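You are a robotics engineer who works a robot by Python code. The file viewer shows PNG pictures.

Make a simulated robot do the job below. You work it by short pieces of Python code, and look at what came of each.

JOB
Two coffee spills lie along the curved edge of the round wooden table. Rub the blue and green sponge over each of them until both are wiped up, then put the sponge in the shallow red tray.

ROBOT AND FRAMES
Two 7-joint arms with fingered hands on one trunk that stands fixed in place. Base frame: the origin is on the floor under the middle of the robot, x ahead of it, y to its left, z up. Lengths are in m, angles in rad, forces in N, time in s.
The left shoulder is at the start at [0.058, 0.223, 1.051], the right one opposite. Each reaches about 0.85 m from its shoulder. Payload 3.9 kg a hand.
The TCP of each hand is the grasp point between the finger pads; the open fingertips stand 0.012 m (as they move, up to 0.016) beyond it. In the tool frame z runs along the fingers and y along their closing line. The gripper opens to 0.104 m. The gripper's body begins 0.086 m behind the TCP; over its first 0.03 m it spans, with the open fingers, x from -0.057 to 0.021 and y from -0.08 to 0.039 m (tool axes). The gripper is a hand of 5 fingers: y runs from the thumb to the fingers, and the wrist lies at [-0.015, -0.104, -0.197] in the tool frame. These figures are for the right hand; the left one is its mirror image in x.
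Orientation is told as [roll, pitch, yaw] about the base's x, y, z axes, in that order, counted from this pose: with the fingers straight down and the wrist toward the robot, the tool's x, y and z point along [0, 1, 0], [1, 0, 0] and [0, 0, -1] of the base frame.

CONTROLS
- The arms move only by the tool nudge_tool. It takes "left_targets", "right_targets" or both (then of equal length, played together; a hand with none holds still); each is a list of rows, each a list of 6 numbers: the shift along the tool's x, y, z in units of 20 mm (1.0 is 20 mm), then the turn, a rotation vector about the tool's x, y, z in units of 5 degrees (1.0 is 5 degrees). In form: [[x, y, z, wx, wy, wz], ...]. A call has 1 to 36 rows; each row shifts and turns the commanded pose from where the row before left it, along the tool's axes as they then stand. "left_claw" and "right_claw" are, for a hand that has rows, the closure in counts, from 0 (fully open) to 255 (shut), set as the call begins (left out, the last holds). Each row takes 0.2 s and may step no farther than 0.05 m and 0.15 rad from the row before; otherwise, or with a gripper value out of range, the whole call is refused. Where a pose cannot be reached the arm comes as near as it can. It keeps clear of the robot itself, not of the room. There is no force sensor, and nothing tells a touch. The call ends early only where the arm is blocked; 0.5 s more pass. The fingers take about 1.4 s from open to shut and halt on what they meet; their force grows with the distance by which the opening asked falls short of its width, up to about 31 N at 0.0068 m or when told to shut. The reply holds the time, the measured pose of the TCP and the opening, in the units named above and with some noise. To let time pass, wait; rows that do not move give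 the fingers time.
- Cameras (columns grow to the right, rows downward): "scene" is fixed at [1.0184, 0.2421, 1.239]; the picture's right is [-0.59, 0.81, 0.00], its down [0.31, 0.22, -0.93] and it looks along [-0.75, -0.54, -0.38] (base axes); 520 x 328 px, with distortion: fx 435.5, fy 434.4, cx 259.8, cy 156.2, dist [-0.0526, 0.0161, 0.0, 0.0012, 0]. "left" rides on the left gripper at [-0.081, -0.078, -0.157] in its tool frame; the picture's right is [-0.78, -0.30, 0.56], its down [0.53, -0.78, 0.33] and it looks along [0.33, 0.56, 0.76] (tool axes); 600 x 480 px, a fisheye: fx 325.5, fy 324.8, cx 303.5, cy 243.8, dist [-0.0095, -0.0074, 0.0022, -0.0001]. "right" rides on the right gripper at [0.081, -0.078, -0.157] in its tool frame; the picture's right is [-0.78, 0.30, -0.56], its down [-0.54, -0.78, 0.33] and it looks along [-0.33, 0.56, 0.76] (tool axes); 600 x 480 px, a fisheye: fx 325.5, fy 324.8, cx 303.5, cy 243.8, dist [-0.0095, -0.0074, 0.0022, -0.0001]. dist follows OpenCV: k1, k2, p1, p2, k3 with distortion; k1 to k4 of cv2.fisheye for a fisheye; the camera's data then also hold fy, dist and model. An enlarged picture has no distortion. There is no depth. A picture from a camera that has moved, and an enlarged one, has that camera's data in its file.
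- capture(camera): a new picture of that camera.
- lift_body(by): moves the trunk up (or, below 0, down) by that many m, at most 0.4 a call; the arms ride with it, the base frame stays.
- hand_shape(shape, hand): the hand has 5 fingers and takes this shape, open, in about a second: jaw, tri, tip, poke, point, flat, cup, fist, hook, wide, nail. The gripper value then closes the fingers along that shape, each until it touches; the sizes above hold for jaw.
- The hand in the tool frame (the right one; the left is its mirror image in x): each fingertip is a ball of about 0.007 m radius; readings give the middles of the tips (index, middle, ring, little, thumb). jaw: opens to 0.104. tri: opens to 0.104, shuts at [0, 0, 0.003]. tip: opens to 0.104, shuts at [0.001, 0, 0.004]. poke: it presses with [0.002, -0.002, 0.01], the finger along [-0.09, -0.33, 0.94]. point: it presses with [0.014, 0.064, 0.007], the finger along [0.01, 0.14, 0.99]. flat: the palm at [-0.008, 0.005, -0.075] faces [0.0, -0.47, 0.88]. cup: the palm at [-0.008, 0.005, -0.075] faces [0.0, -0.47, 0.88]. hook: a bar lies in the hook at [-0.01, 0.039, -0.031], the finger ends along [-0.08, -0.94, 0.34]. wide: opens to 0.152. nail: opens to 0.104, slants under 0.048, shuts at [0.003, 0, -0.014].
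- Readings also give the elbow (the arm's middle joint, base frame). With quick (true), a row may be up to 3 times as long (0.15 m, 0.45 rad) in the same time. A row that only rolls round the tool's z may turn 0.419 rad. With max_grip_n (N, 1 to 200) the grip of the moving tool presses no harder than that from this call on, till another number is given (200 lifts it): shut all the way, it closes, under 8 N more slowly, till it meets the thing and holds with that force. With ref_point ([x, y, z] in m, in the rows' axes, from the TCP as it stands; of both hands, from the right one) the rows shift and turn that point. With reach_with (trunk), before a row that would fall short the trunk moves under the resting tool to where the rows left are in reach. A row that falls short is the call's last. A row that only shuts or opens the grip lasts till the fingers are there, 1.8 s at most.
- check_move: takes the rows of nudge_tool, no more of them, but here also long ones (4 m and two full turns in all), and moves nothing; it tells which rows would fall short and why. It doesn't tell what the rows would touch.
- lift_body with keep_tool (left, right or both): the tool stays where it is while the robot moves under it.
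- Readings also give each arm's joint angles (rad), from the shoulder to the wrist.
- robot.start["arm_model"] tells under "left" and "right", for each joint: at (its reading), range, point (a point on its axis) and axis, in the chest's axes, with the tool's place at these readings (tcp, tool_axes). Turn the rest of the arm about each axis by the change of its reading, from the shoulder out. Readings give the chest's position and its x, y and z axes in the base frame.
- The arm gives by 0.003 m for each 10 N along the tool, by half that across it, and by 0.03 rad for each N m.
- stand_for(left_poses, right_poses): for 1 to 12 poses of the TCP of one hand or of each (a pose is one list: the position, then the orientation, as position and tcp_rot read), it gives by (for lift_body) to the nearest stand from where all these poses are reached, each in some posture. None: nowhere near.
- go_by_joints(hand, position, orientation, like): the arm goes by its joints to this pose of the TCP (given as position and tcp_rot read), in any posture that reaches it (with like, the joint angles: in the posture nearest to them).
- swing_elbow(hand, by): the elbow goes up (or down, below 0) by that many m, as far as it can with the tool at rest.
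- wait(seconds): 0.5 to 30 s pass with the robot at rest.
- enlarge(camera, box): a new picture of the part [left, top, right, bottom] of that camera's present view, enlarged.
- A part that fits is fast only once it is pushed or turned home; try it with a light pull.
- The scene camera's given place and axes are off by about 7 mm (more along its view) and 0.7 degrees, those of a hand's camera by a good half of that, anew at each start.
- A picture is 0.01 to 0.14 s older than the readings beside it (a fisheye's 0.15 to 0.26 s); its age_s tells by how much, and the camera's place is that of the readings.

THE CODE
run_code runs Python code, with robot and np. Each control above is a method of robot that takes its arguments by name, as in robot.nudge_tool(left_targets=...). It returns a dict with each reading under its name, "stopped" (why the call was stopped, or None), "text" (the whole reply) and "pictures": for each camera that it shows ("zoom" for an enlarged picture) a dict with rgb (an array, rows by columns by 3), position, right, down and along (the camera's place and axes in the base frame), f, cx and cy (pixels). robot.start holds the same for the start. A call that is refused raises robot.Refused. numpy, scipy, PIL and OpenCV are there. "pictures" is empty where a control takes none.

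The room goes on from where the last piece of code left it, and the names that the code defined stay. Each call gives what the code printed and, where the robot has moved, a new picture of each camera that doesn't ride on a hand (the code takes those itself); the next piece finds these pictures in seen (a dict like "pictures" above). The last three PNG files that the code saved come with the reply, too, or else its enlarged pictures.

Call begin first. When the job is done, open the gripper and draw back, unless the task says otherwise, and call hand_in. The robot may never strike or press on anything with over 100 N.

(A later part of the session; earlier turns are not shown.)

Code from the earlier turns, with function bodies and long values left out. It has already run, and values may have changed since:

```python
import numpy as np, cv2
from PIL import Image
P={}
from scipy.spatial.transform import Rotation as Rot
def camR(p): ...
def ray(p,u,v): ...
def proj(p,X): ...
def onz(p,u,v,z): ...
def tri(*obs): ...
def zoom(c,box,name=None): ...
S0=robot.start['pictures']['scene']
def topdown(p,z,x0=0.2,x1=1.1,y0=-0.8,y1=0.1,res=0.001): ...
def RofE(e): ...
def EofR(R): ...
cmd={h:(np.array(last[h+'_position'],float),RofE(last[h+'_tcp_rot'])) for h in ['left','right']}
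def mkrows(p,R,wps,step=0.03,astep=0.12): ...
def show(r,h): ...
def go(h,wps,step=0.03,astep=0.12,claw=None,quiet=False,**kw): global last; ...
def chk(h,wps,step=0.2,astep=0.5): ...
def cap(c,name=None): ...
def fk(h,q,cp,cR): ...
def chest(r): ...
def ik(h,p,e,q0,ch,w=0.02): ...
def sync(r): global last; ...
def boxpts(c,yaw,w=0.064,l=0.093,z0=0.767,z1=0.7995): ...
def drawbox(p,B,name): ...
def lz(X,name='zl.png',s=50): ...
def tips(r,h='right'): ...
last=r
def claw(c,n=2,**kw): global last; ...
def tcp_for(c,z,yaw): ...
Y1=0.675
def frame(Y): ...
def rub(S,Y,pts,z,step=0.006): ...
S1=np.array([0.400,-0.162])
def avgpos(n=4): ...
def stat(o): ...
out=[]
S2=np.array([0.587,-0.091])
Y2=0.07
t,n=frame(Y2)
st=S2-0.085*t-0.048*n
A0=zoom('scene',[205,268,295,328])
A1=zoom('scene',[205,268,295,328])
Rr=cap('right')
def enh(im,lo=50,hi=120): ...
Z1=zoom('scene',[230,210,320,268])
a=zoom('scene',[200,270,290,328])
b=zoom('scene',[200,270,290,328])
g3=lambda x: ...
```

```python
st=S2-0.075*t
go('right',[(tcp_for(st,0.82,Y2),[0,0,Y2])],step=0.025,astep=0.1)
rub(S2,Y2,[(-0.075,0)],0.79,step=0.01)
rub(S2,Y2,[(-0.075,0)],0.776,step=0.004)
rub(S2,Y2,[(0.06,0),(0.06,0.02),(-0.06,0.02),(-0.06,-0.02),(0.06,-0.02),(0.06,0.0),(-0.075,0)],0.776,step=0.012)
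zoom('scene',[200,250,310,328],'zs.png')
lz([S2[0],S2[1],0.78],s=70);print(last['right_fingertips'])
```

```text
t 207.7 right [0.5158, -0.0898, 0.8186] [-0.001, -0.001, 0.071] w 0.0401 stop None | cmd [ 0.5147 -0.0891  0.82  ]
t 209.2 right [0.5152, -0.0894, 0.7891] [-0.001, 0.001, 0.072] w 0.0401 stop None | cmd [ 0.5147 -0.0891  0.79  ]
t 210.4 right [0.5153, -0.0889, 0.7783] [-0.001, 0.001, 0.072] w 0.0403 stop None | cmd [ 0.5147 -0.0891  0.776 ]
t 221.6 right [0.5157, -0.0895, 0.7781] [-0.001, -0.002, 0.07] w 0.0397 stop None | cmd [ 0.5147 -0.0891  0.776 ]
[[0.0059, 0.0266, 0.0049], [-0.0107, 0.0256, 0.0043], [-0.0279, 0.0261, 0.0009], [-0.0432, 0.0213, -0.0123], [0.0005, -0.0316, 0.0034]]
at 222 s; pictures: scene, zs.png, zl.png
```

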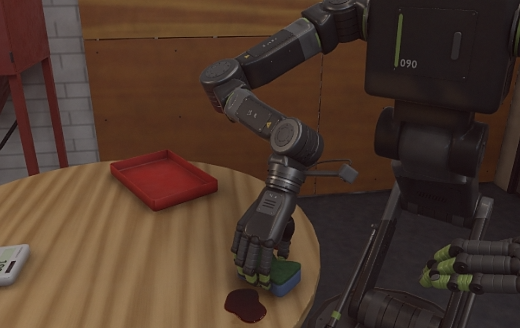

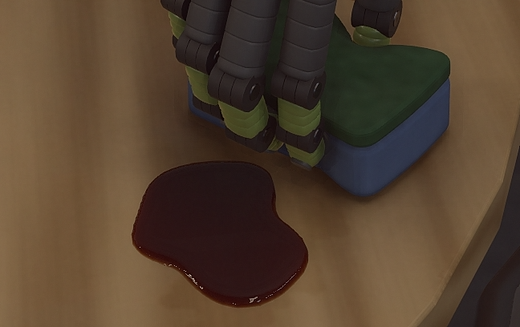

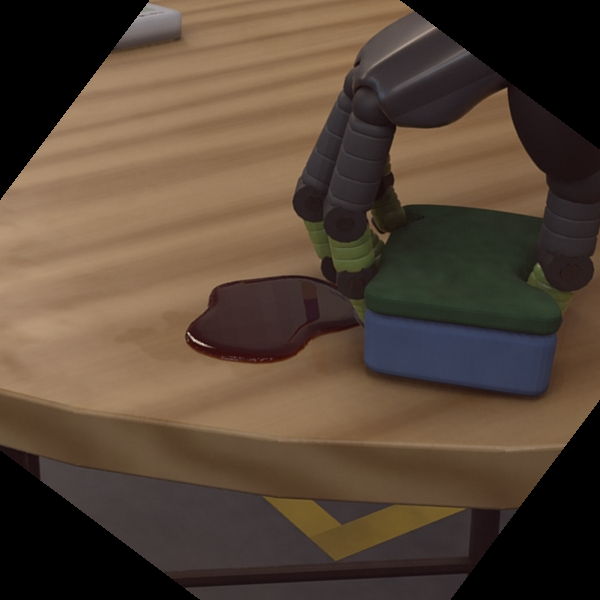

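```python
def area2():
    z=zoom('scene',[200,270,290,328]); im=z['rgb'].astype(float)
    m=(im[...,1]<42)&(im[...,0]>im[...,1]*1.3)
    n_,lab,st_,cen=cv2.connectedComponentsWithStats(m.astype(np.uint8))
    k=lab[200,270]
    return z,(st_[k].tolist(),im[190:230,230:300].reshape(-1,3).mean(0).round(1))
def away2():
    p=cmd['right'][0]
    go('right',[([p[0],p[1],0.82],None),([0.56,-0.22,0.87],None)],step=0.02,quiet=True)
def onto2(z=0.777):
    go('right',[(tcp_for(S2,0.82,Y2),[0,0,Y2])],step=0.025,astep=0.1,quiet=True)
    go('right',[(tcp_for(S2,0.79,Y2),None)],step=0.01,quiet=True)
    go('right',[(tcp_for(S2,z,Y2),None)],step=0.004)
away2();za,s=area2();print(s)
onto2()
robot.wait(seconds=30);robot.wait(seconds=30)
away2();zb,s=area2();print(s)
Image.fromarray(np.vstack([za['rgb'],zb['rgb']])).save('zs.png')
```

```text
([144, 104, 236, 197, 32575], array([44.1, 21. , 21. ]))
t 229.3 right [0.5905, -0.0835, 0.78] [-0.001, -0.002, 0.072] w 0.0392 stop None | cmd [ 0.5895 -0.0838  0.777 ]
([144, 104, 236, 197, 32547], array([44.2, 21.1, 21. ]))
at 292 s; pictures: scene, zs.png
```

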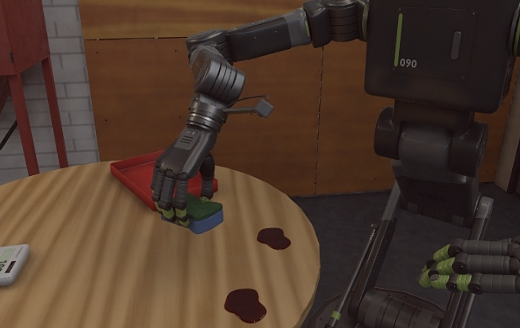

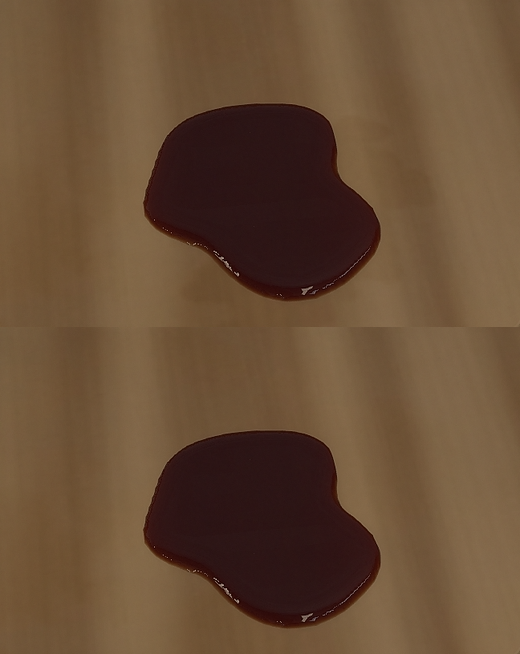

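```python
onto2(0.781)
for c in [120,90,45]: claw(c,3)
go('right',[(tcp_for(S2,0.815,Y2),None)],step=0.008)
claw(175,5)
print(last['right_fingertips'])
lz([S2[0],S2[1],0.79],s=70);cap('right','right.png');zoom('scene',[190,240,310,328],'zs.png');
```

```text
t 296.4 right [0.5906, -0.0847, 0.782] [-0.001, 0.0, 0.072] w 0.0396 stop None | cmd [ 0.5895 -0.0838  0.781 ]
claw 120 w 0.0479 [0.5904, -0.0849, 0.7818] None
claw 90 w 0.0699 [0.5898, -0.0844, 0.7812] None
claw 45 w 0.0873 [0.5898, -0.0844, 0.7812] None
t 301.7 right [0.5894, -0.0842, 0.8158] [-0.001, 0.0, 0.07] w 0.0873 stop None | cmd [ 0.5895 -0.0838  0.815 ]
claw 175 w 0.0313 [0.5894, -0.0841, 0.8155] None
[[0.0053, 0.0237, 0.0044], [-0.0118, 0.0229, 0.004], [-0.0265, 0.0239, 0.0004], [-0.043, 0.0262, -0.0123], [-0.0003, -0.0237, 0.0029]]
at 304 s; pictures: scene, zl.png, right.png, zs.png
```

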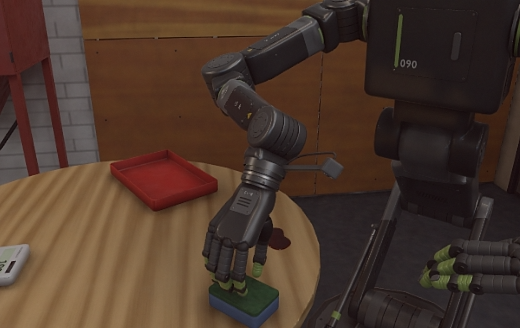

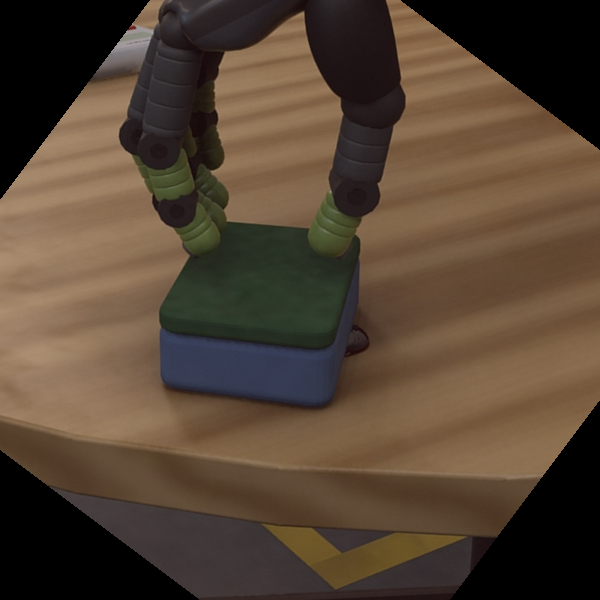

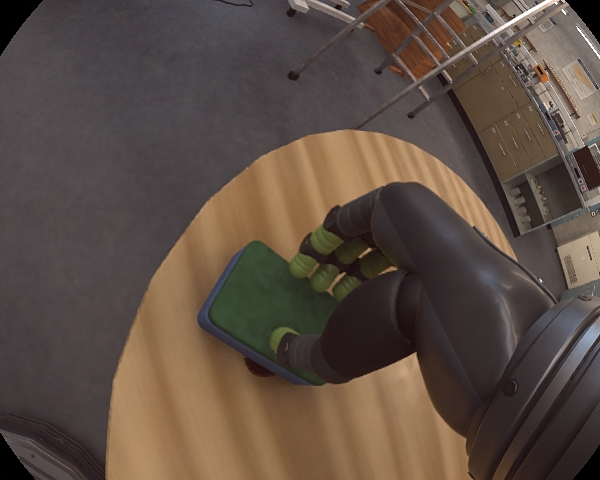

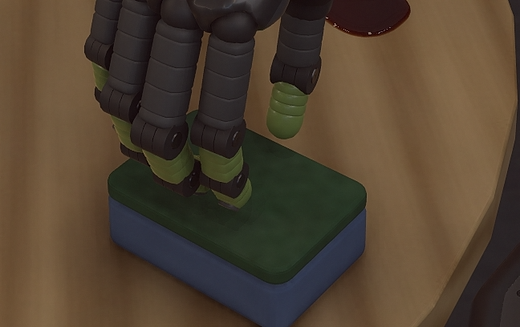

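```python
claw(205,4)
p0=np.array(tcp_for(S2+np.array([0.001,0]),0,Y2))
for z in [0.802,0.797,0.792,0.788,0.784,0.781,0.778]:
    r=go('right',[([p0[0],p0[1],z],None)],step=0.003)
    if r['right_position'][2]-z>0.0065: break
print(last['right_fingertips']);zp=z
lz([S2[0],S2[1],0.79],s=70);zoom('scene',[190,240,310,328],'zs.png');
```

```text
claw 205 w 0.0208 [0.5895, -0.0841, 0.8155] None
t 306.3 right [0.5917, -0.0844, 0.8028] [-0.001, 0.0, 0.07] w 0.0208 stop None | cmd [ 0.5905 -0.0838  0.802 ]
t 306.9 right [0.5903, -0.0838, 0.7978] [-0.001, -0.003, 0.072] w 0.0209 stop None | cmd [ 0.5905 -0.0838  0.797 ]
t 307.6 right [0.5915, -0.084, 0.7964] [0.0, -0.006, 0.071] w 0.0213 stop None | cmd [ 0.5905 -0.0838  0.792 ]
t 308.5 right [0.5908, -0.0843, 0.7941] [0.0, -0.007, 0.07] w 0.0176 stop None | cmd [ 0.5905 -0.0838  0.788 ]
t 309.4 right [0.5919, -0.0838, 0.7899] [0.0, -0.009, 0.07] w 0.0211 stop None | cmd [ 0.5905 -0.0838  0.784 ]
t 310.2 right [0.5922, -0.0828, 0.7895] [0.0, -0.011, 0.072] w 0.0207 stop None | cmd [ 0.5905 -0.0838  0.781 ]
[[0.0063, 0.0169, 0.0048], [-0.0105, 0.0173, 0.0034], [-0.028, 0.0171, 0.0008], [-0.043, 0.0205, -0.0114], [-0.0003, -0.0181, 0.003]]
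at 310 s; pictures: scene, zl.png, zs.png
```

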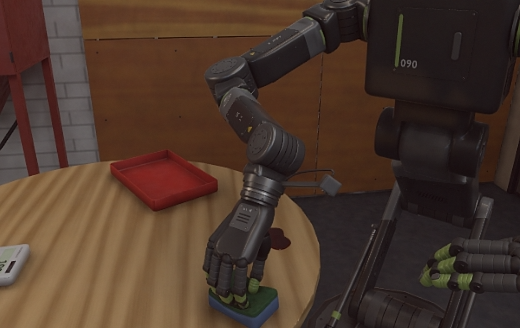

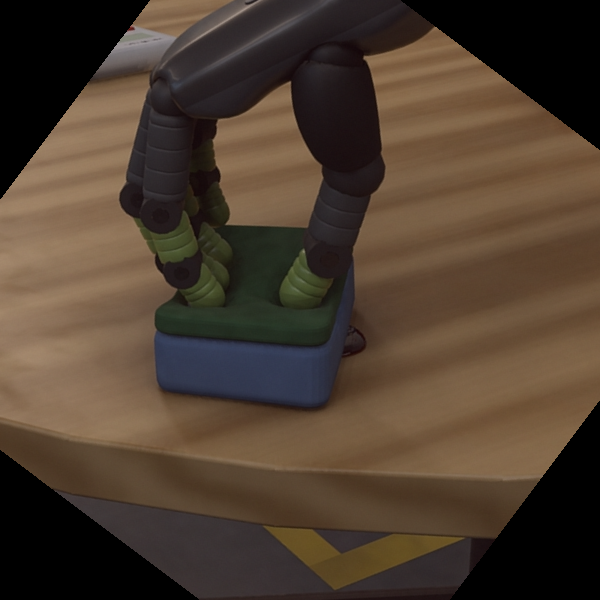

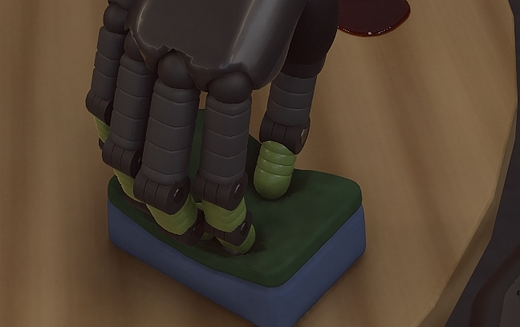

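```python
zp=0.782
rub(S2,Y2,[(-0.03,0)],zp,step=0.005)
a=zoom('scene',[190,240,310,328])
rub(S2,Y2,[(0.03,0),(-0.03,0),(0.03,0),(-0.065,0)],zp,step=0.01)
b=zoom('scene',[190,240,310,328])
Image.fromarray(np.vstack([a['rgb'],b['rgb']])).save('zs.png')
lz([S2[0],S2[1],0.79],s=70);
```

```text
t 312.1 right [0.565, -0.0853, 0.7902] [-0.001, -0.02, 0.072] w 0.0217 stop None | cmd [ 0.5596 -0.0859  0.782 ]
t 318.3 right [0.5318, -0.0882, 0.7908] [-0.002, -0.026, 0.073] w 0.0222 stop None | cmd [ 0.5247 -0.0884  0.782 ]
at 318 s; pictures: scene, zs.png, zl.png
```

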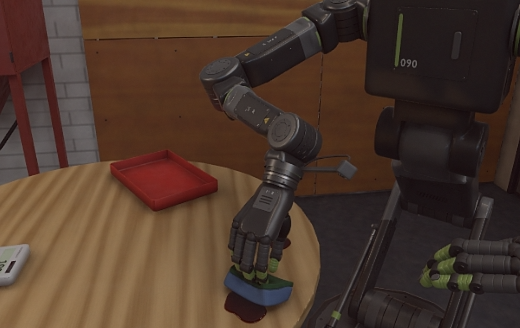

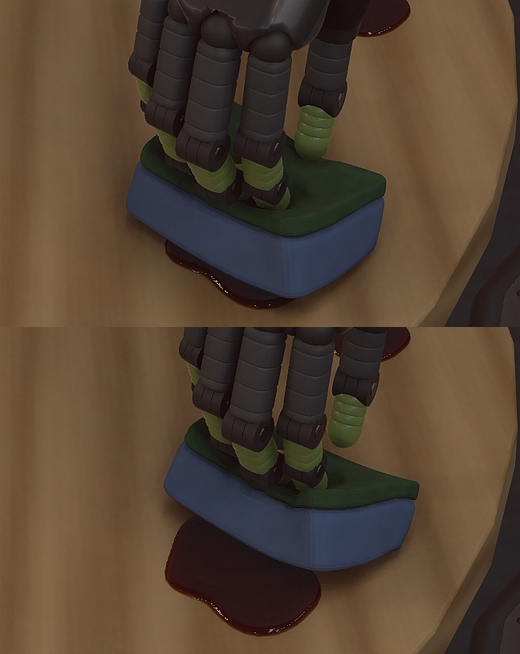

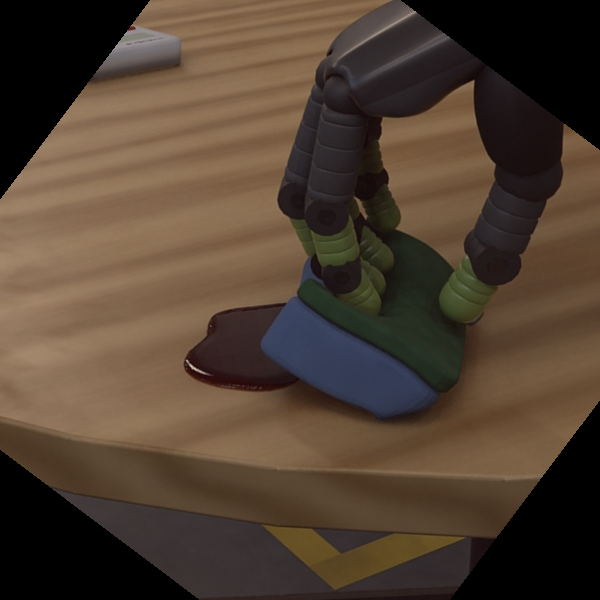

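```python
rub(S2,Y2,[(-0.052,0)],0.786,step=0.003)
lz([0.55,-0.09,0.79],'zl0.png',s=70)
rub(S2,Y2,[(-0.045,0)],0.797,step=0.002)
lz([0.55,-0.09,0.79],s=70);zoom('scene',[190,240,310,328],'zs.png');
```

```text
t 319.8 right [0.5425, -0.0861, 0.7917] [-0.001, -0.016, 0.071] w 0.0195 stop None | cmd [ 0.5376 -0.0874  0.786 ]
t 322.1 right [0.5464, -0.086, 0.8003] [-0.002, -0.006, 0.07] w 0.0209 stop None | cmd [ 0.5446 -0.087   0.797 ]
at 322 s; pictures: scene, zl0.png, zl.png, zs.png
```

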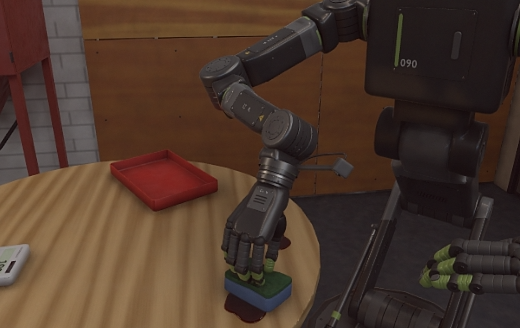

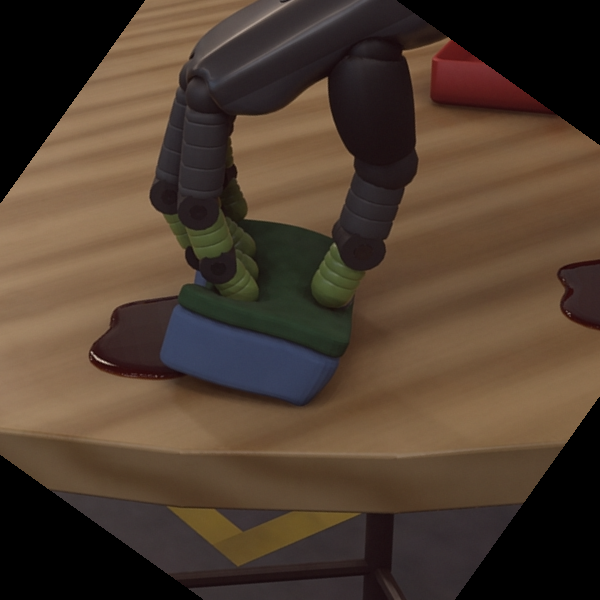

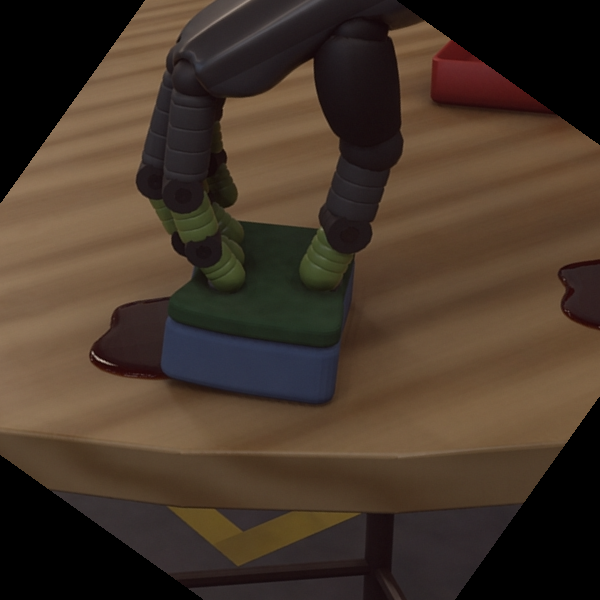

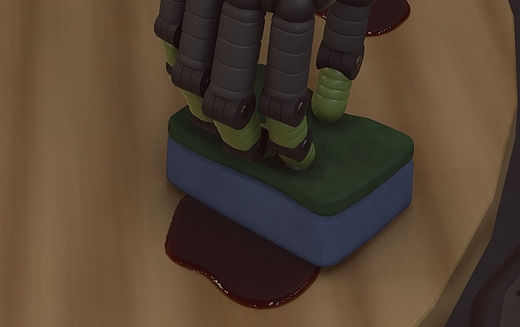

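```python
rub(S2,Y2,[(-0.04,0)],0.81,step=0.002)
rub(S2,Y2,[(-0.04,0)],0.84,step=0.01)
claw(40,6)
L2=cap('left')
Zr3=zoom('right',[160,220,340,400])
c0=np.array([0.553,-0.093])
B=boxpts(c0,Y2,z0=0.764,z1=0.795)
drawbox(Zr3,B,'zr.png')
lz([0.55,-0.09,0.79],s=70);zoom('scene',[190,240,310,328],'zs.png');
```

```text
t 324.2 right [0.5495, -0.0875, 0.8112] [-0.001, 0.001, 0.069] w 0.0207 stop None | cmd [ 0.5496 -0.0866  0.81  ]
t 325.1 right [0.5498, -0.0858, 0.8405] [-0.001, 0.001, 0.071] w 0.0207 stop None | cmd [ 0.5496 -0.0866  0.84  ]
claw 40 w 0.0884 [0.5499, -0.0859, 0.8404] None
at 327 s; pictures: scene, zr.png, zl.png, zs.png
```

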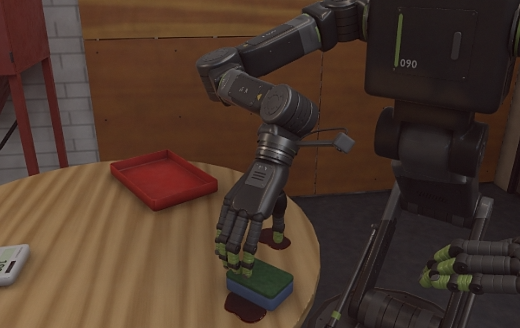

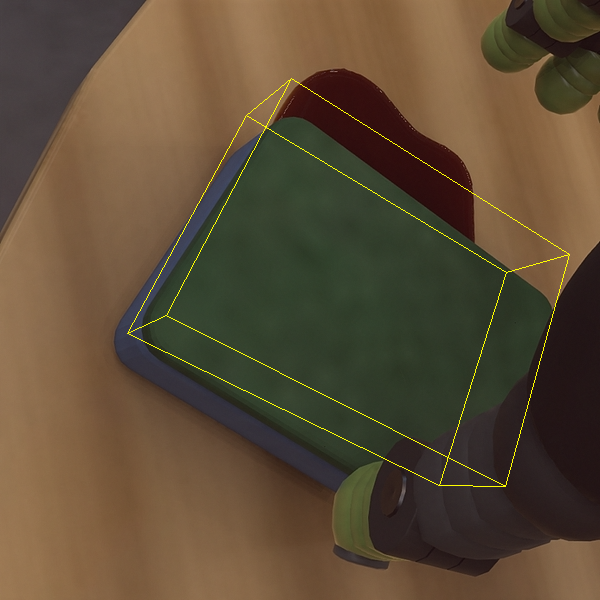

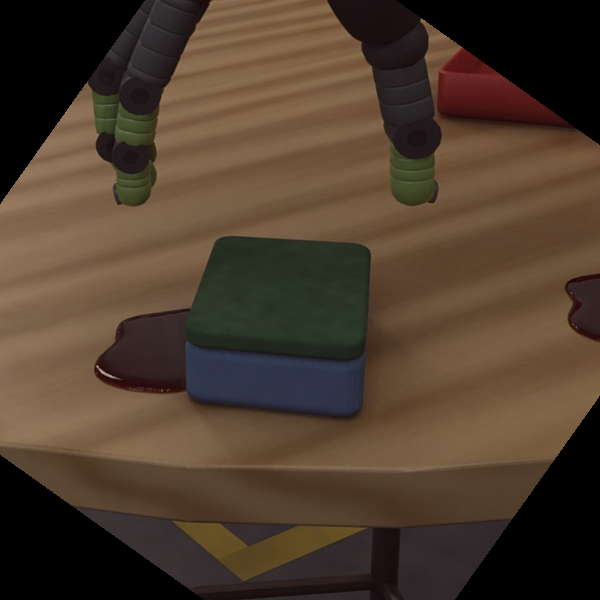

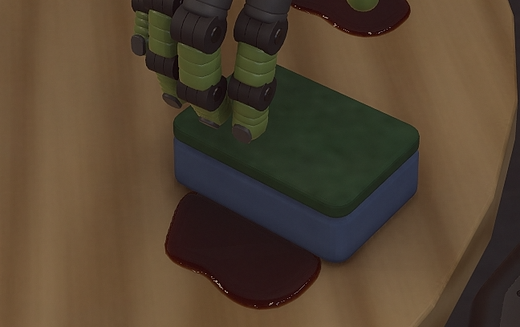

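```python
A_,D_=onz(Zr3,290,105,0.797),onz(Zr3,137,338,0.797);B_=onz(Zr3,565,305,0.797)
print(A_,D_,B_)
yaw=np.arctan2(*(A_-D_)[1::-1]);yaw2=np.arctan2(*(A_-B_)[1::-1])-np.pi/2;print(yaw,yaw2)
yg=(yaw+yaw2)/2
tt,nn=frame(yg);cs_=(A_[:2]+D_[:2])/2-0.0465*nn;print(cs_)
cs_=cs_+np.array([0.003,0])+0.0*nn
p=tcp_for(cs_,0.81,yg);p[0]-=0.003*tt[0];p[1]-=0.003*tt[1]
go('right',[(p,[0,0,yg])],step=0.015)
p[2]=0.782;go('right',[(p,None)],step=0.006)
lz([cs_[0],cs_[1],0.79],s=70);cap('right','right.png');
```

```text
[ 0.57433222 -0.04741067  0.797     ] [ 0.51062798 -0.04595672  0.797     ] [ 0.57308125 -0.14005946  0.797     ]
-0.02281952664548484 -0.013501453228038418
[ 0.54163568 -0.09317603]
t 328.5 right [0.5445, -0.0865, 0.8097] [-0.005, 0.001, -0.014] w 0.0884 stop None | cmd [ 0.5448 -0.0862  0.81  ]
t 329.8 right [0.5463, -0.085, 0.7829] [-0.005, 0.001, -0.014] w 0.0884 stop None | cmd [ 0.5448 -0.0862  0.782 ]
at 330 s; pictures: scene, zl.png, right.png
```

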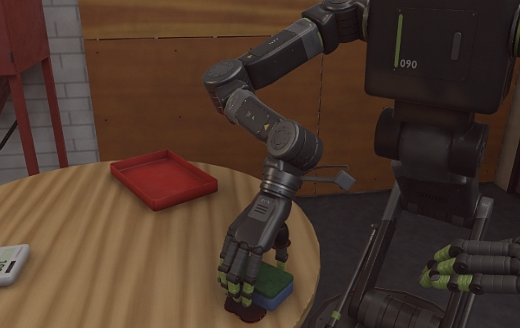

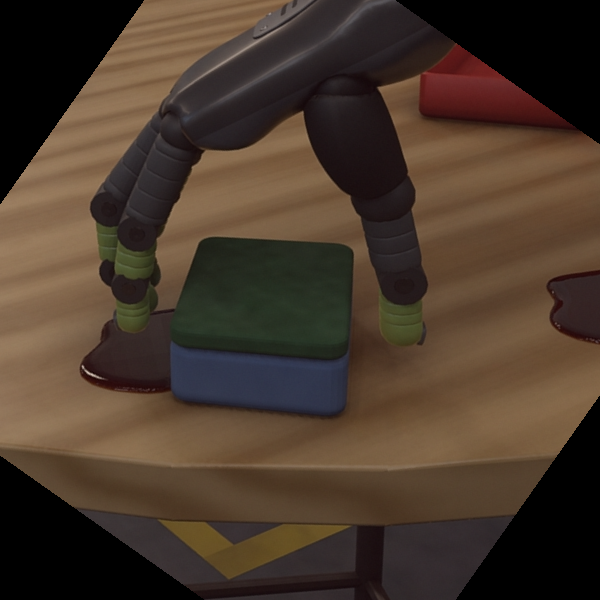

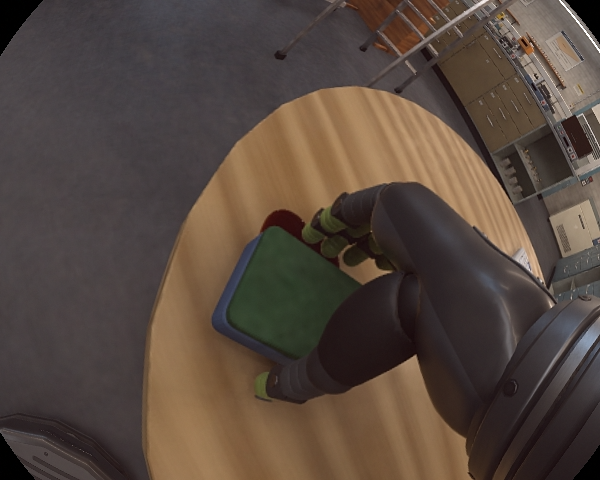

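```python
for c in [90,112,130]: claw(c,3)
p=cmd['right'][0]
go('right',[([p[0],p[1],0.80],None)],step=0.006)
go('right',[([p[0],p[1],0.83],None),([0.58,-0.22,0.90],None)],step=0.02)
eT=list((Rot.from_euler('z',0.7)*Rot.from_euler('y',-1.1)).as_euler('xyz'))
chk('right',[([0.62,-0.2,0.95],eT)],0.05,0.15)
go('right',[([0.62,-0.2,0.95],eT)],step=0.02,astep=0.1)
L2=cap('left')
lz([0.62,-0.2,0.95],s=60)
uv=proj(S0,[0.62,-0.2,0.95])[0]
zoom('scene',[int(uv[0]-70),int(uv[1]-50),int(uv[0]+70),int(uv[1]+50)],'zs.png');print(last['right_width'])
```

```text
claw 90 w 0.0671 [0.5462, -0.0854, 0.7827] None
claw 112 w 0.0426 [0.5464, -0.0853, 0.783] None
claw 130 w 0.0444 [0.5461, -0.0855, 0.7827] None
t 335.7 right [0.544, -0.0865, 0.8013] [-0.005, 0.001, -0.014] w 0.0459 stop None | cmd [ 0.5448 -0.0862  0.8   ]
t 338.8 right [0.5802, -0.2198, 0.8994] [-0.003, 0.001, -0.014] w 0.0469 stop None | cmd [ 0.58 -0.22  0.9 ]
every row is in reach
right fingertips at the last pose, as now bent (base frame): [[0.63, -0.184, 0.976], [0.64, -0.197, 0.975], [0.648, -0.213, 0.973], [0.649, -0.232, 0.979], [0.61, -0.207, 0.919]]
t 341.8 right [0.619, -0.2002, 0.951] [0.0, -1.096, 0.701] w 0.0469 stop None | cmd [ 0.62 -0.2   0.95]
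0.0469
at 342 s; pictures: scene, zl.png, zs.png
```

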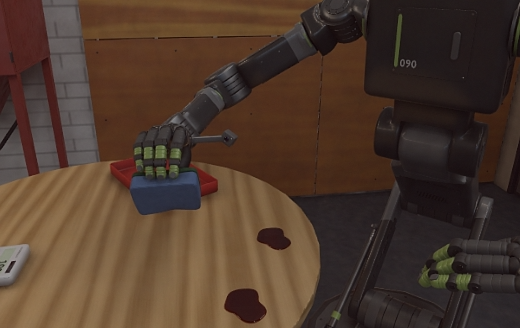

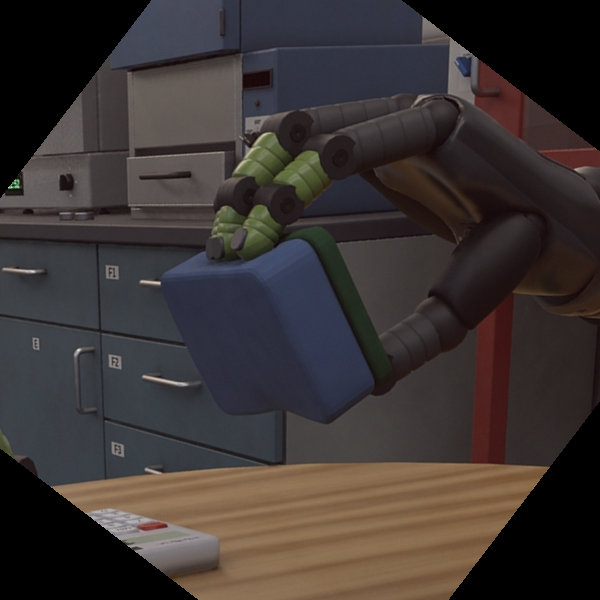

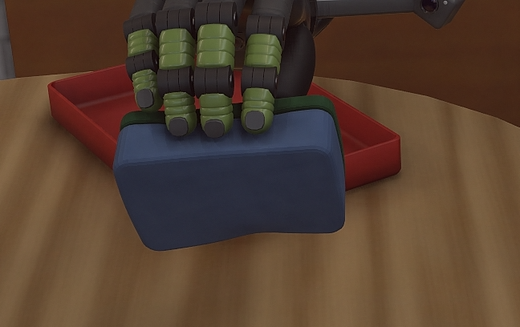

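```python
go('right',[([0.56,-0.22,0.87],[0,0,Y2])],step=0.02,astep=0.1)
za,s=area2();print(s)
onto2(0.779)
circ=[(0.028*np.cos(a),-0.004+0.022*np.sin(a)) for a in np.linspace(0,2*np.pi*8,8*8+1)]
rub(S2,Y2,circ,0.779,step=0.03)
print(last['right_fingertips'])
rub(S2,Y2,[(0,0.025),(0,-0.09)]*5+[(0,0)],0.779,step=0.03)
lz([S2[0],S2[1],0.79],s=70)
away2();zb,s=area2();print(s)
Image.fromarray(np.vstack([za['rgb'],zb['rgb']])).save('zs.png')
```

```text
t 344.9 right [0.5605, -0.2196, 0.8715] [0.005, 0.005, 0.071] w 0.0469 stop None | cmd [ 0.56 -0.22  0.87]
([144, 104, 236, 197, 32546], array([44.2, 21.1, 21. ]))
t 349.4 right [0.5909, -0.084, 0.7818] [0.003, 0.001, 0.071] w 0.0469 stop None | cmd [ 0.5895 -0.0838  0.779 ]
t 363.5 right [0.6182, -0.0852, 0.7803] [0.003, 0.003, 0.071] w 0.0468 stop None | cmd [ 0.6177 -0.0858  0.779 ]
[[0.0062, 0.0307, 0.0043], [-0.0111, 0.0289, 0.004], [-0.0283, 0.0245, 0.0012], [-0.0426, 0.0247, -0.012], [0.0009, -0.035, 0.0034]]
t 372.7 right [0.5904, -0.0825, 0.7823] [0.001, 0.003, 0.07] w 0.0468 stop None | cmd [ 0.5895 -0.0838  0.779 ]
([144, 104, 236, 197, 32549], array([44.1, 21. , 21. ]))
at 376 s; pictures: scene, zl.png, zs.png
```

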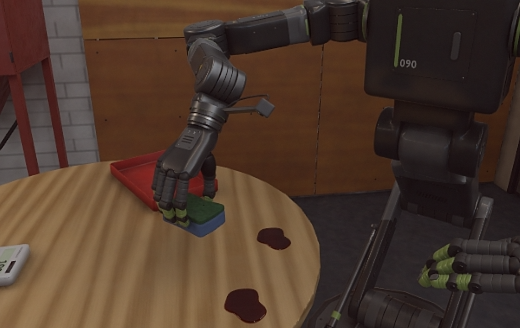

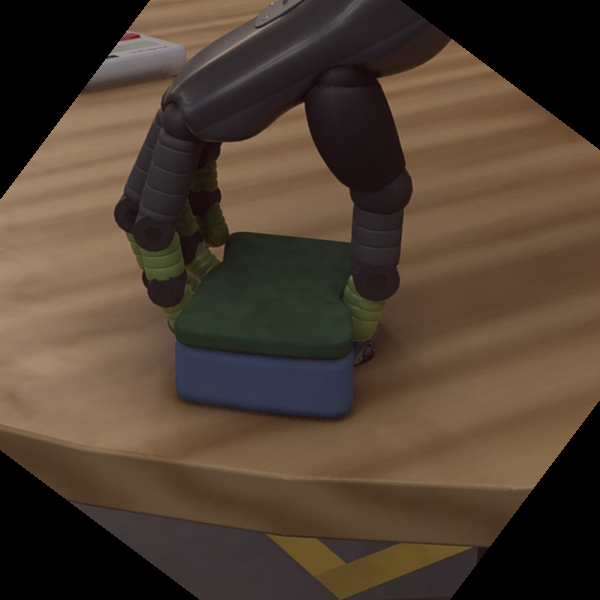

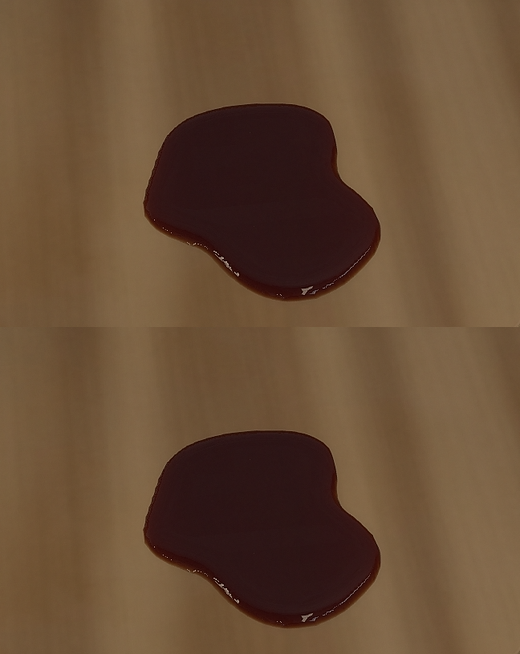

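```python
onto2(0.781)
for k in range(2):
    claw(215,8); robot.wait(seconds=1)
    if k==0: lz([S2[0],S2[1],0.79],'zl0.png',s=70)
    for c in [185,155,125]: claw(c,4)
    robot.wait(seconds=3)
claw(132,3)
lz([S2[0],S2[1],0.79],s=70)
print(last['right_fingertips'])
p=cmd['right'][0];go('right',[([p[0],p[1],0.80],None)],step=0.005)
zoom('scene',[190,240,310,328],'zs.png');
```

```text
t 380.3 right [0.59, -0.0834, 0.7834] [0.003, 0.001, 0.071] w 0.0465 stop None | cmd [ 0.5895 -0.0838  0.781 ]
claw 215 w 0.0175 [0.5902, -0.0849, 0.7847] None
claw 185 w 0.0263 [0.5899, -0.085, 0.7842] None
claw 155 w 0.0328 [0.5902, -0.085, 0.7843] None
claw 125 w 0.0425 [0.5901, -0.0849, 0.7842] None
claw 215 w 0.0195 [0.5914, -0.0833, 0.7834] None
claw 185 w 0.0239 [0.5911, -0.0834, 0.7832] None
claw 155 w 0.0337 [0.5913, -0.0832, 0.7834] None
claw 125 w 0.0416 [0.5914, -0.0833, 0.7833] None
claw 132 w 0.045 [0.5911, -0.0833, 0.7828] None
[[0.0055, 0.0296, 0.0031], [-0.0112, 0.0295, 0.0036], [-0.0279, 0.0303, 0.0012], [-0.0423, 0.0284, -0.0125], [0.0013, -0.0274, 0.0028]]
t 406.9 right [0.5901, -0.0852, 0.8032] [0.003, 0.001, 0.071] w 0.0431 stop None | cmd [ 0.5895 -0.0838  0.8   ]
at 407 s; pictures: scene, zl0.png, zl.png, zs.png
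```

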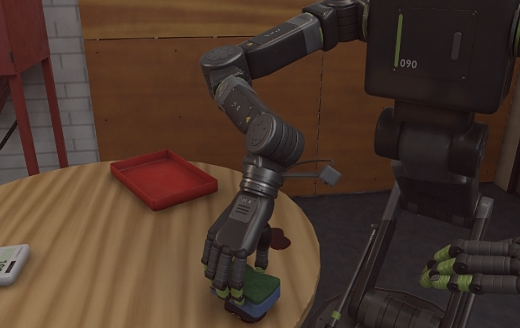

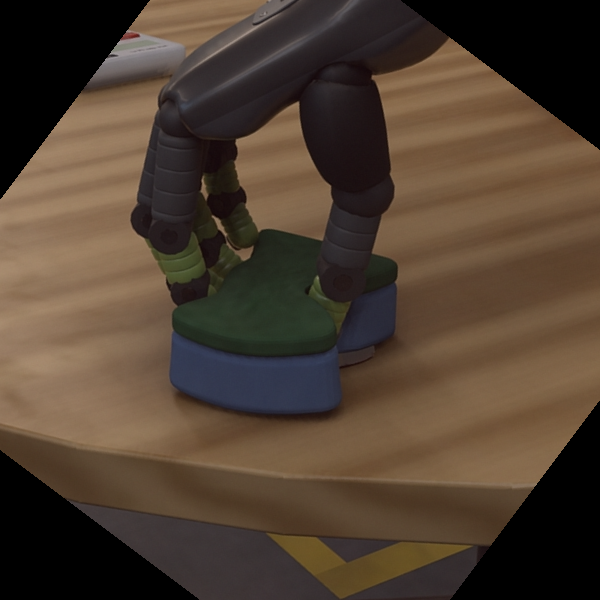

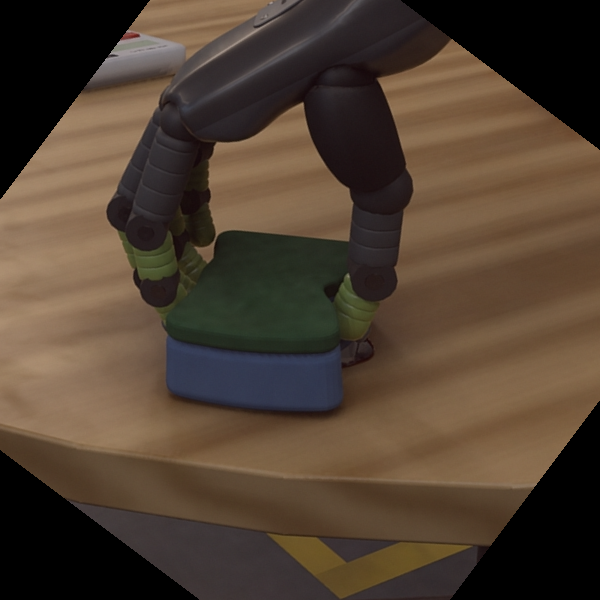

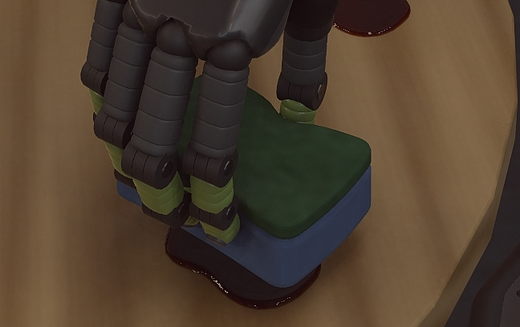

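```python
rub(S2,Y2,[(0,0)],0.779,step=0.005)
rub(S2,Y2,[(0.075,0),(0.075,0.028),(-0.07,0.028),(-0.07,-0.035),(0.075,-0.035),(0.075,0),(-0.07,0)],0.778,step=0.015)
rub(S2,Y2,[(-0.07,0)],0.82,step=0.01)
t1,n1=frame(Y1)
go('right',[(tcp_for(S1+0.07*t1,0.82,Y1),[0,0,Y1])],step=0.02,astep=0.1)
rub(S1,Y1,[(0.07,0)],0.79,step=0.01)
rub(S1,Y1,[(0.07,0)],0.778,step=0.004)
rub(S1,Y1,[(0.07,0.028),(-0.065,0.028),(-0.065,-0.035),(0.07,-0.035),(0.07,0),(-0.065,0)],0.778,step=0.015)
lz([S1[0],S1[1],0.78],s=60)
rub(S1,Y1,[(-0.065,0)],0.82,step=0.01)
go('right',[([0.56,-0.27,0.85],[0,0,0])],step=0.02,astep=0.1)
zoom('scene',[190,205,340,328],'zs.png');cap('right','right.png');print(last['right_fingertips'])
```

```text
t 408.2 right [0.5898, -0.085, 0.7838] [0.003, 0.001, 0.071] w 0.0439 stop None | cmd [ 0.5895 -0.0838  0.779 ]
t 418.4 right [0.5224, -0.0873, 0.7812] [0.003, 0.0, 0.071] w 0.0438 stop None | cmd [ 0.5197 -0.0887  0.778 ]
t 419.7 right [0.5203, -0.0875, 0.8235] [0.003, 0.001, 0.071] w 0.0439 stop None | cmd [ 0.5197 -0.0887  0.82  ]
t 421.6 right [0.4529, -0.111, 0.8225] [0.003, 0.002, 0.679] w 0.0439 stop None | cmd [ 0.4526 -0.1109  0.82  ]
t 422.8 right [0.4529, -0.111, 0.7921] [0.003, 0.003, 0.677] w 0.0439 stop None | cmd [ 0.4526 -0.1109  0.79  ]
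t 423.8 right [0.4524, -0.1097, 0.7808] [0.002, 0.002, 0.677] w 0.0438 stop None | cmd [ 0.4526 -0.1109  0.778 ]
t 432.1 right [0.3493, -0.1943, 0.7808] [0.002, 0.002, 0.679] w 0.0438 stop None | cmd [ 0.3472 -0.1953  0.778 ]
t 434.1 right [0.3469, -0.1941, 0.8214] [0.003, 0.003, 0.677] w 0.0438 stop None | cmd [ 0.3472 -0.1953  0.82  ]
t 437.0 right [0.562, -0.268, 0.85] [0.001, 0.002, -0.004] w 0.0438 stop None | cmd [ 0.56 -0.27  0.85]
[[0.0064, 0.0287, 0.0046], [-0.0114, 0.0277, 0.0041], [-0.0284, 0.0234, -0.0005], [-0.0434, 0.0244, -0.0119], [0.0006, -0.033, 0.0032]]
at 437 s; pictures: scene, zl.png, zs.png, right.png
```

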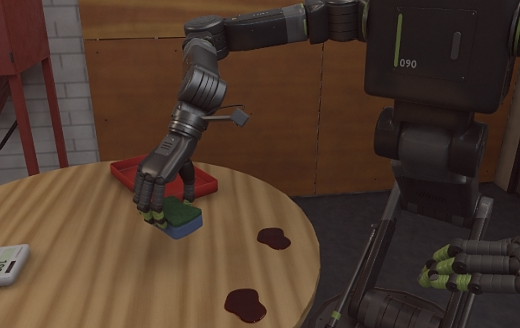

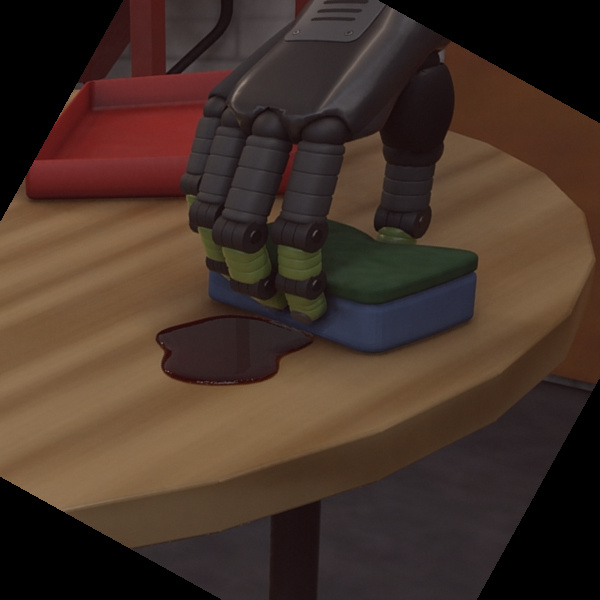

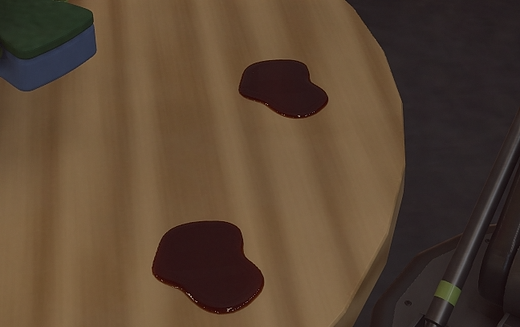

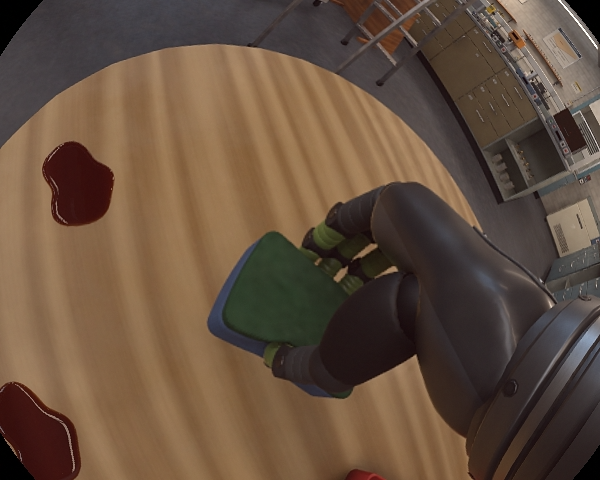

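```python
F=np.array([0.63,-0.22])
chk('right',[([F[0],F[1],0.87],[0,0,0]),([F[0],F[1],0.87],[1.36,0,0]),([F[0],F[1],0.815],None),([F[0],F[1]-0.06,0.83],None),([F[0],F[1]-0.06,0.92],None),([F[0],F[1],0.92],[-0.35,0,0]),([F[0],F[1],0.83],None),([F[0],F[1],0.81],[0.8,0,0])],0.05,0.2)
go('right',[([F[0],F[1],0.89],[0,0,0]),([F[0],F[1],0.89],[1.36,0,0])],step=0.02,astep=0.1)
print(last['right_elbow'],last['right_joint angles'])
L2=cap('left')
lz([F[0],F[1],0.85],s=70);zoom('scene',[60,120,300,310],'zs.png');cap('right','right.png');
```

```text
every row is in reach
right fingertips at the last pose, as now bent (base frame): [[0.659, -0.211, 0.813], [0.658, -0.224, 0.802], [0.654, -0.239, 0.792], [0.654, -0.258, 0.79], [0.597, -0.217, 0.81]]
t 441.4 right [0.6302, -0.2196, 0.8909] [1.364, 0.005, -0.001] w 0.0439 stop None | cmd [ 0.63 -0.22  0.89]
[0.2247, -0.4092, 0.9769] [0.845, 0.658, -0.738, 0.911, 2.424, -0.855, -0.187]
at 441 s; pictures: scene, zl.png, zs.png, right.png
```

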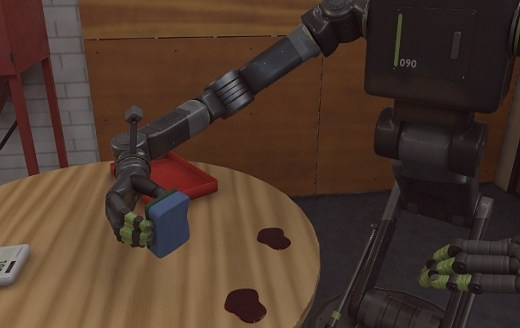

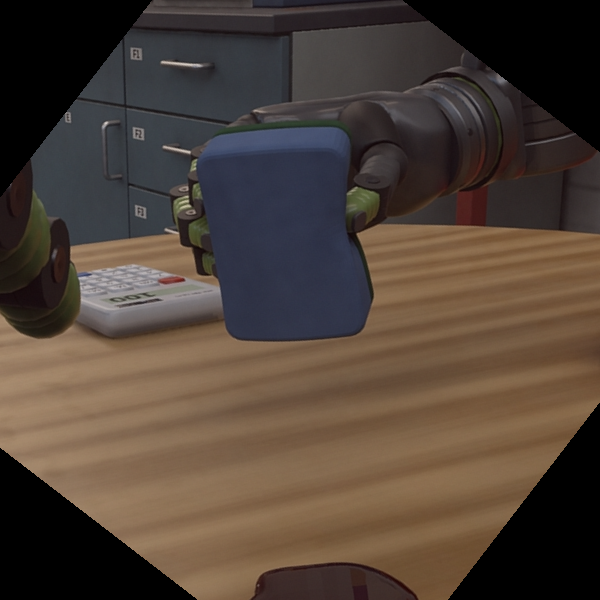

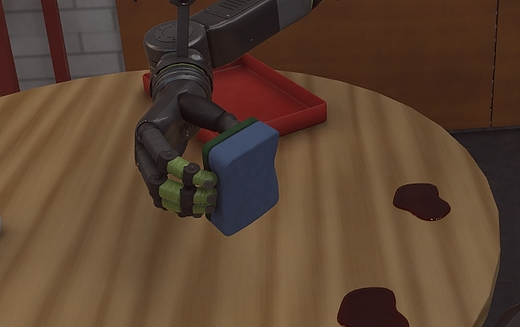

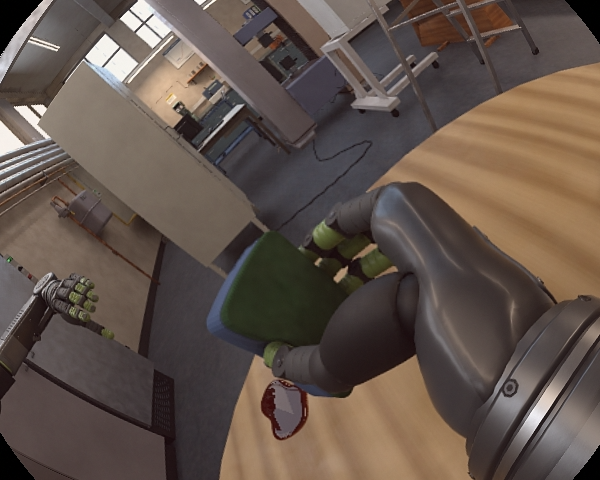

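```python
F=np.array([0.64,-0.19])
go('right',[([F[0],F[1],0.86],None)],step=0.015)
go('right',[([F[0],F[1],0.828],None)],step=0.006)
print(last['right_elbow'])
lz([F[0]-0.03,F[1],0.80],s=80);zoom('scene',[60,140,300,328],'zs.png');
```

```text
t 442.7 right [0.6382, -0.1887, 0.8609] [1.363, 0.003, -0.002] w 0.0439 stop None | cmd [ 0.64 -0.19  0.86]
t 444.3 right [0.6394, -0.1887, 0.8307] [1.364, 0.001, -0.002] w 0.0439 stop None | cmd [ 0.64  -0.19   0.828]
[0.2475, -0.3669, 0.9565]
at 444 s; pictures: scene, zl.png, zs.png
```

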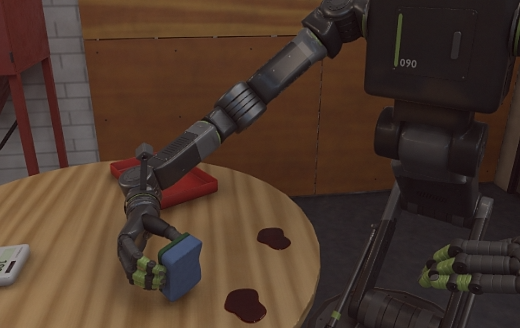

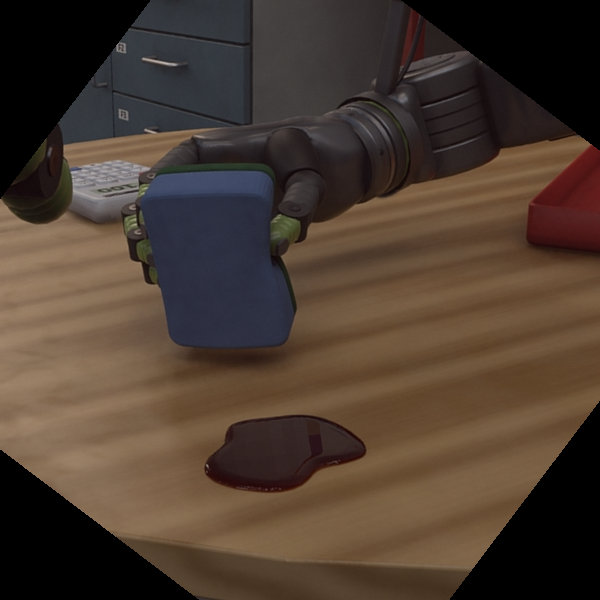

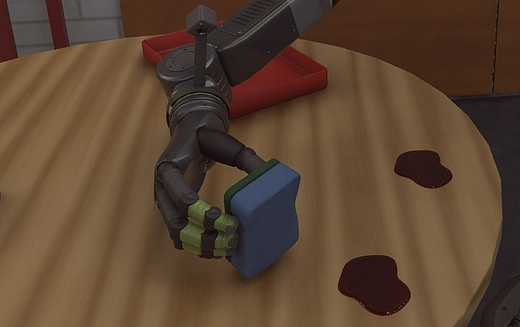

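```python
go('right',[([F[0],F[1],0.824],[1.44,0,0])],step=0.003,astep=0.03)
go('right',[([F[0],F[1],0.817],None)],step=0.002)
lz([F[0]-0.03,F[1],0.80],'zl0.png',s=80)
for c in [115,100,80,50,20]: claw(c,3)
lz([F[0]-0.03,F[1],0.80],s=80);zoom('scene',[100,200,260,328],'zs.png');
```

```text
t 445.5 right [0.6394, -0.1907, 0.8266] [1.444, -0.001, -0.002] w 0.0439 stop None | cmd [ 0.64  -0.19   0.824]
t 446.6 right [0.642, -0.1891, 0.8192] [1.444, -0.001, -0.002] w 0.0439 stop None | cmd [ 0.64  -0.19   0.817]
claw 115 w 0.0472 [0.6418, -0.1892, 0.8191] None
claw 100 w 0.0648 [0.6418, -0.1891, 0.8192] None
claw 80 w 0.0718 [0.6418, -0.1891, 0.8192] None
claw 50 w 0.0836 [0.6418, -0.1891, 0.8192] None
claw 20 w 0.0951 [0.6418, -0.1891, 0.8192] None
at 453 s; pictures: scene, zl0.png, zl.png, zs.png
```

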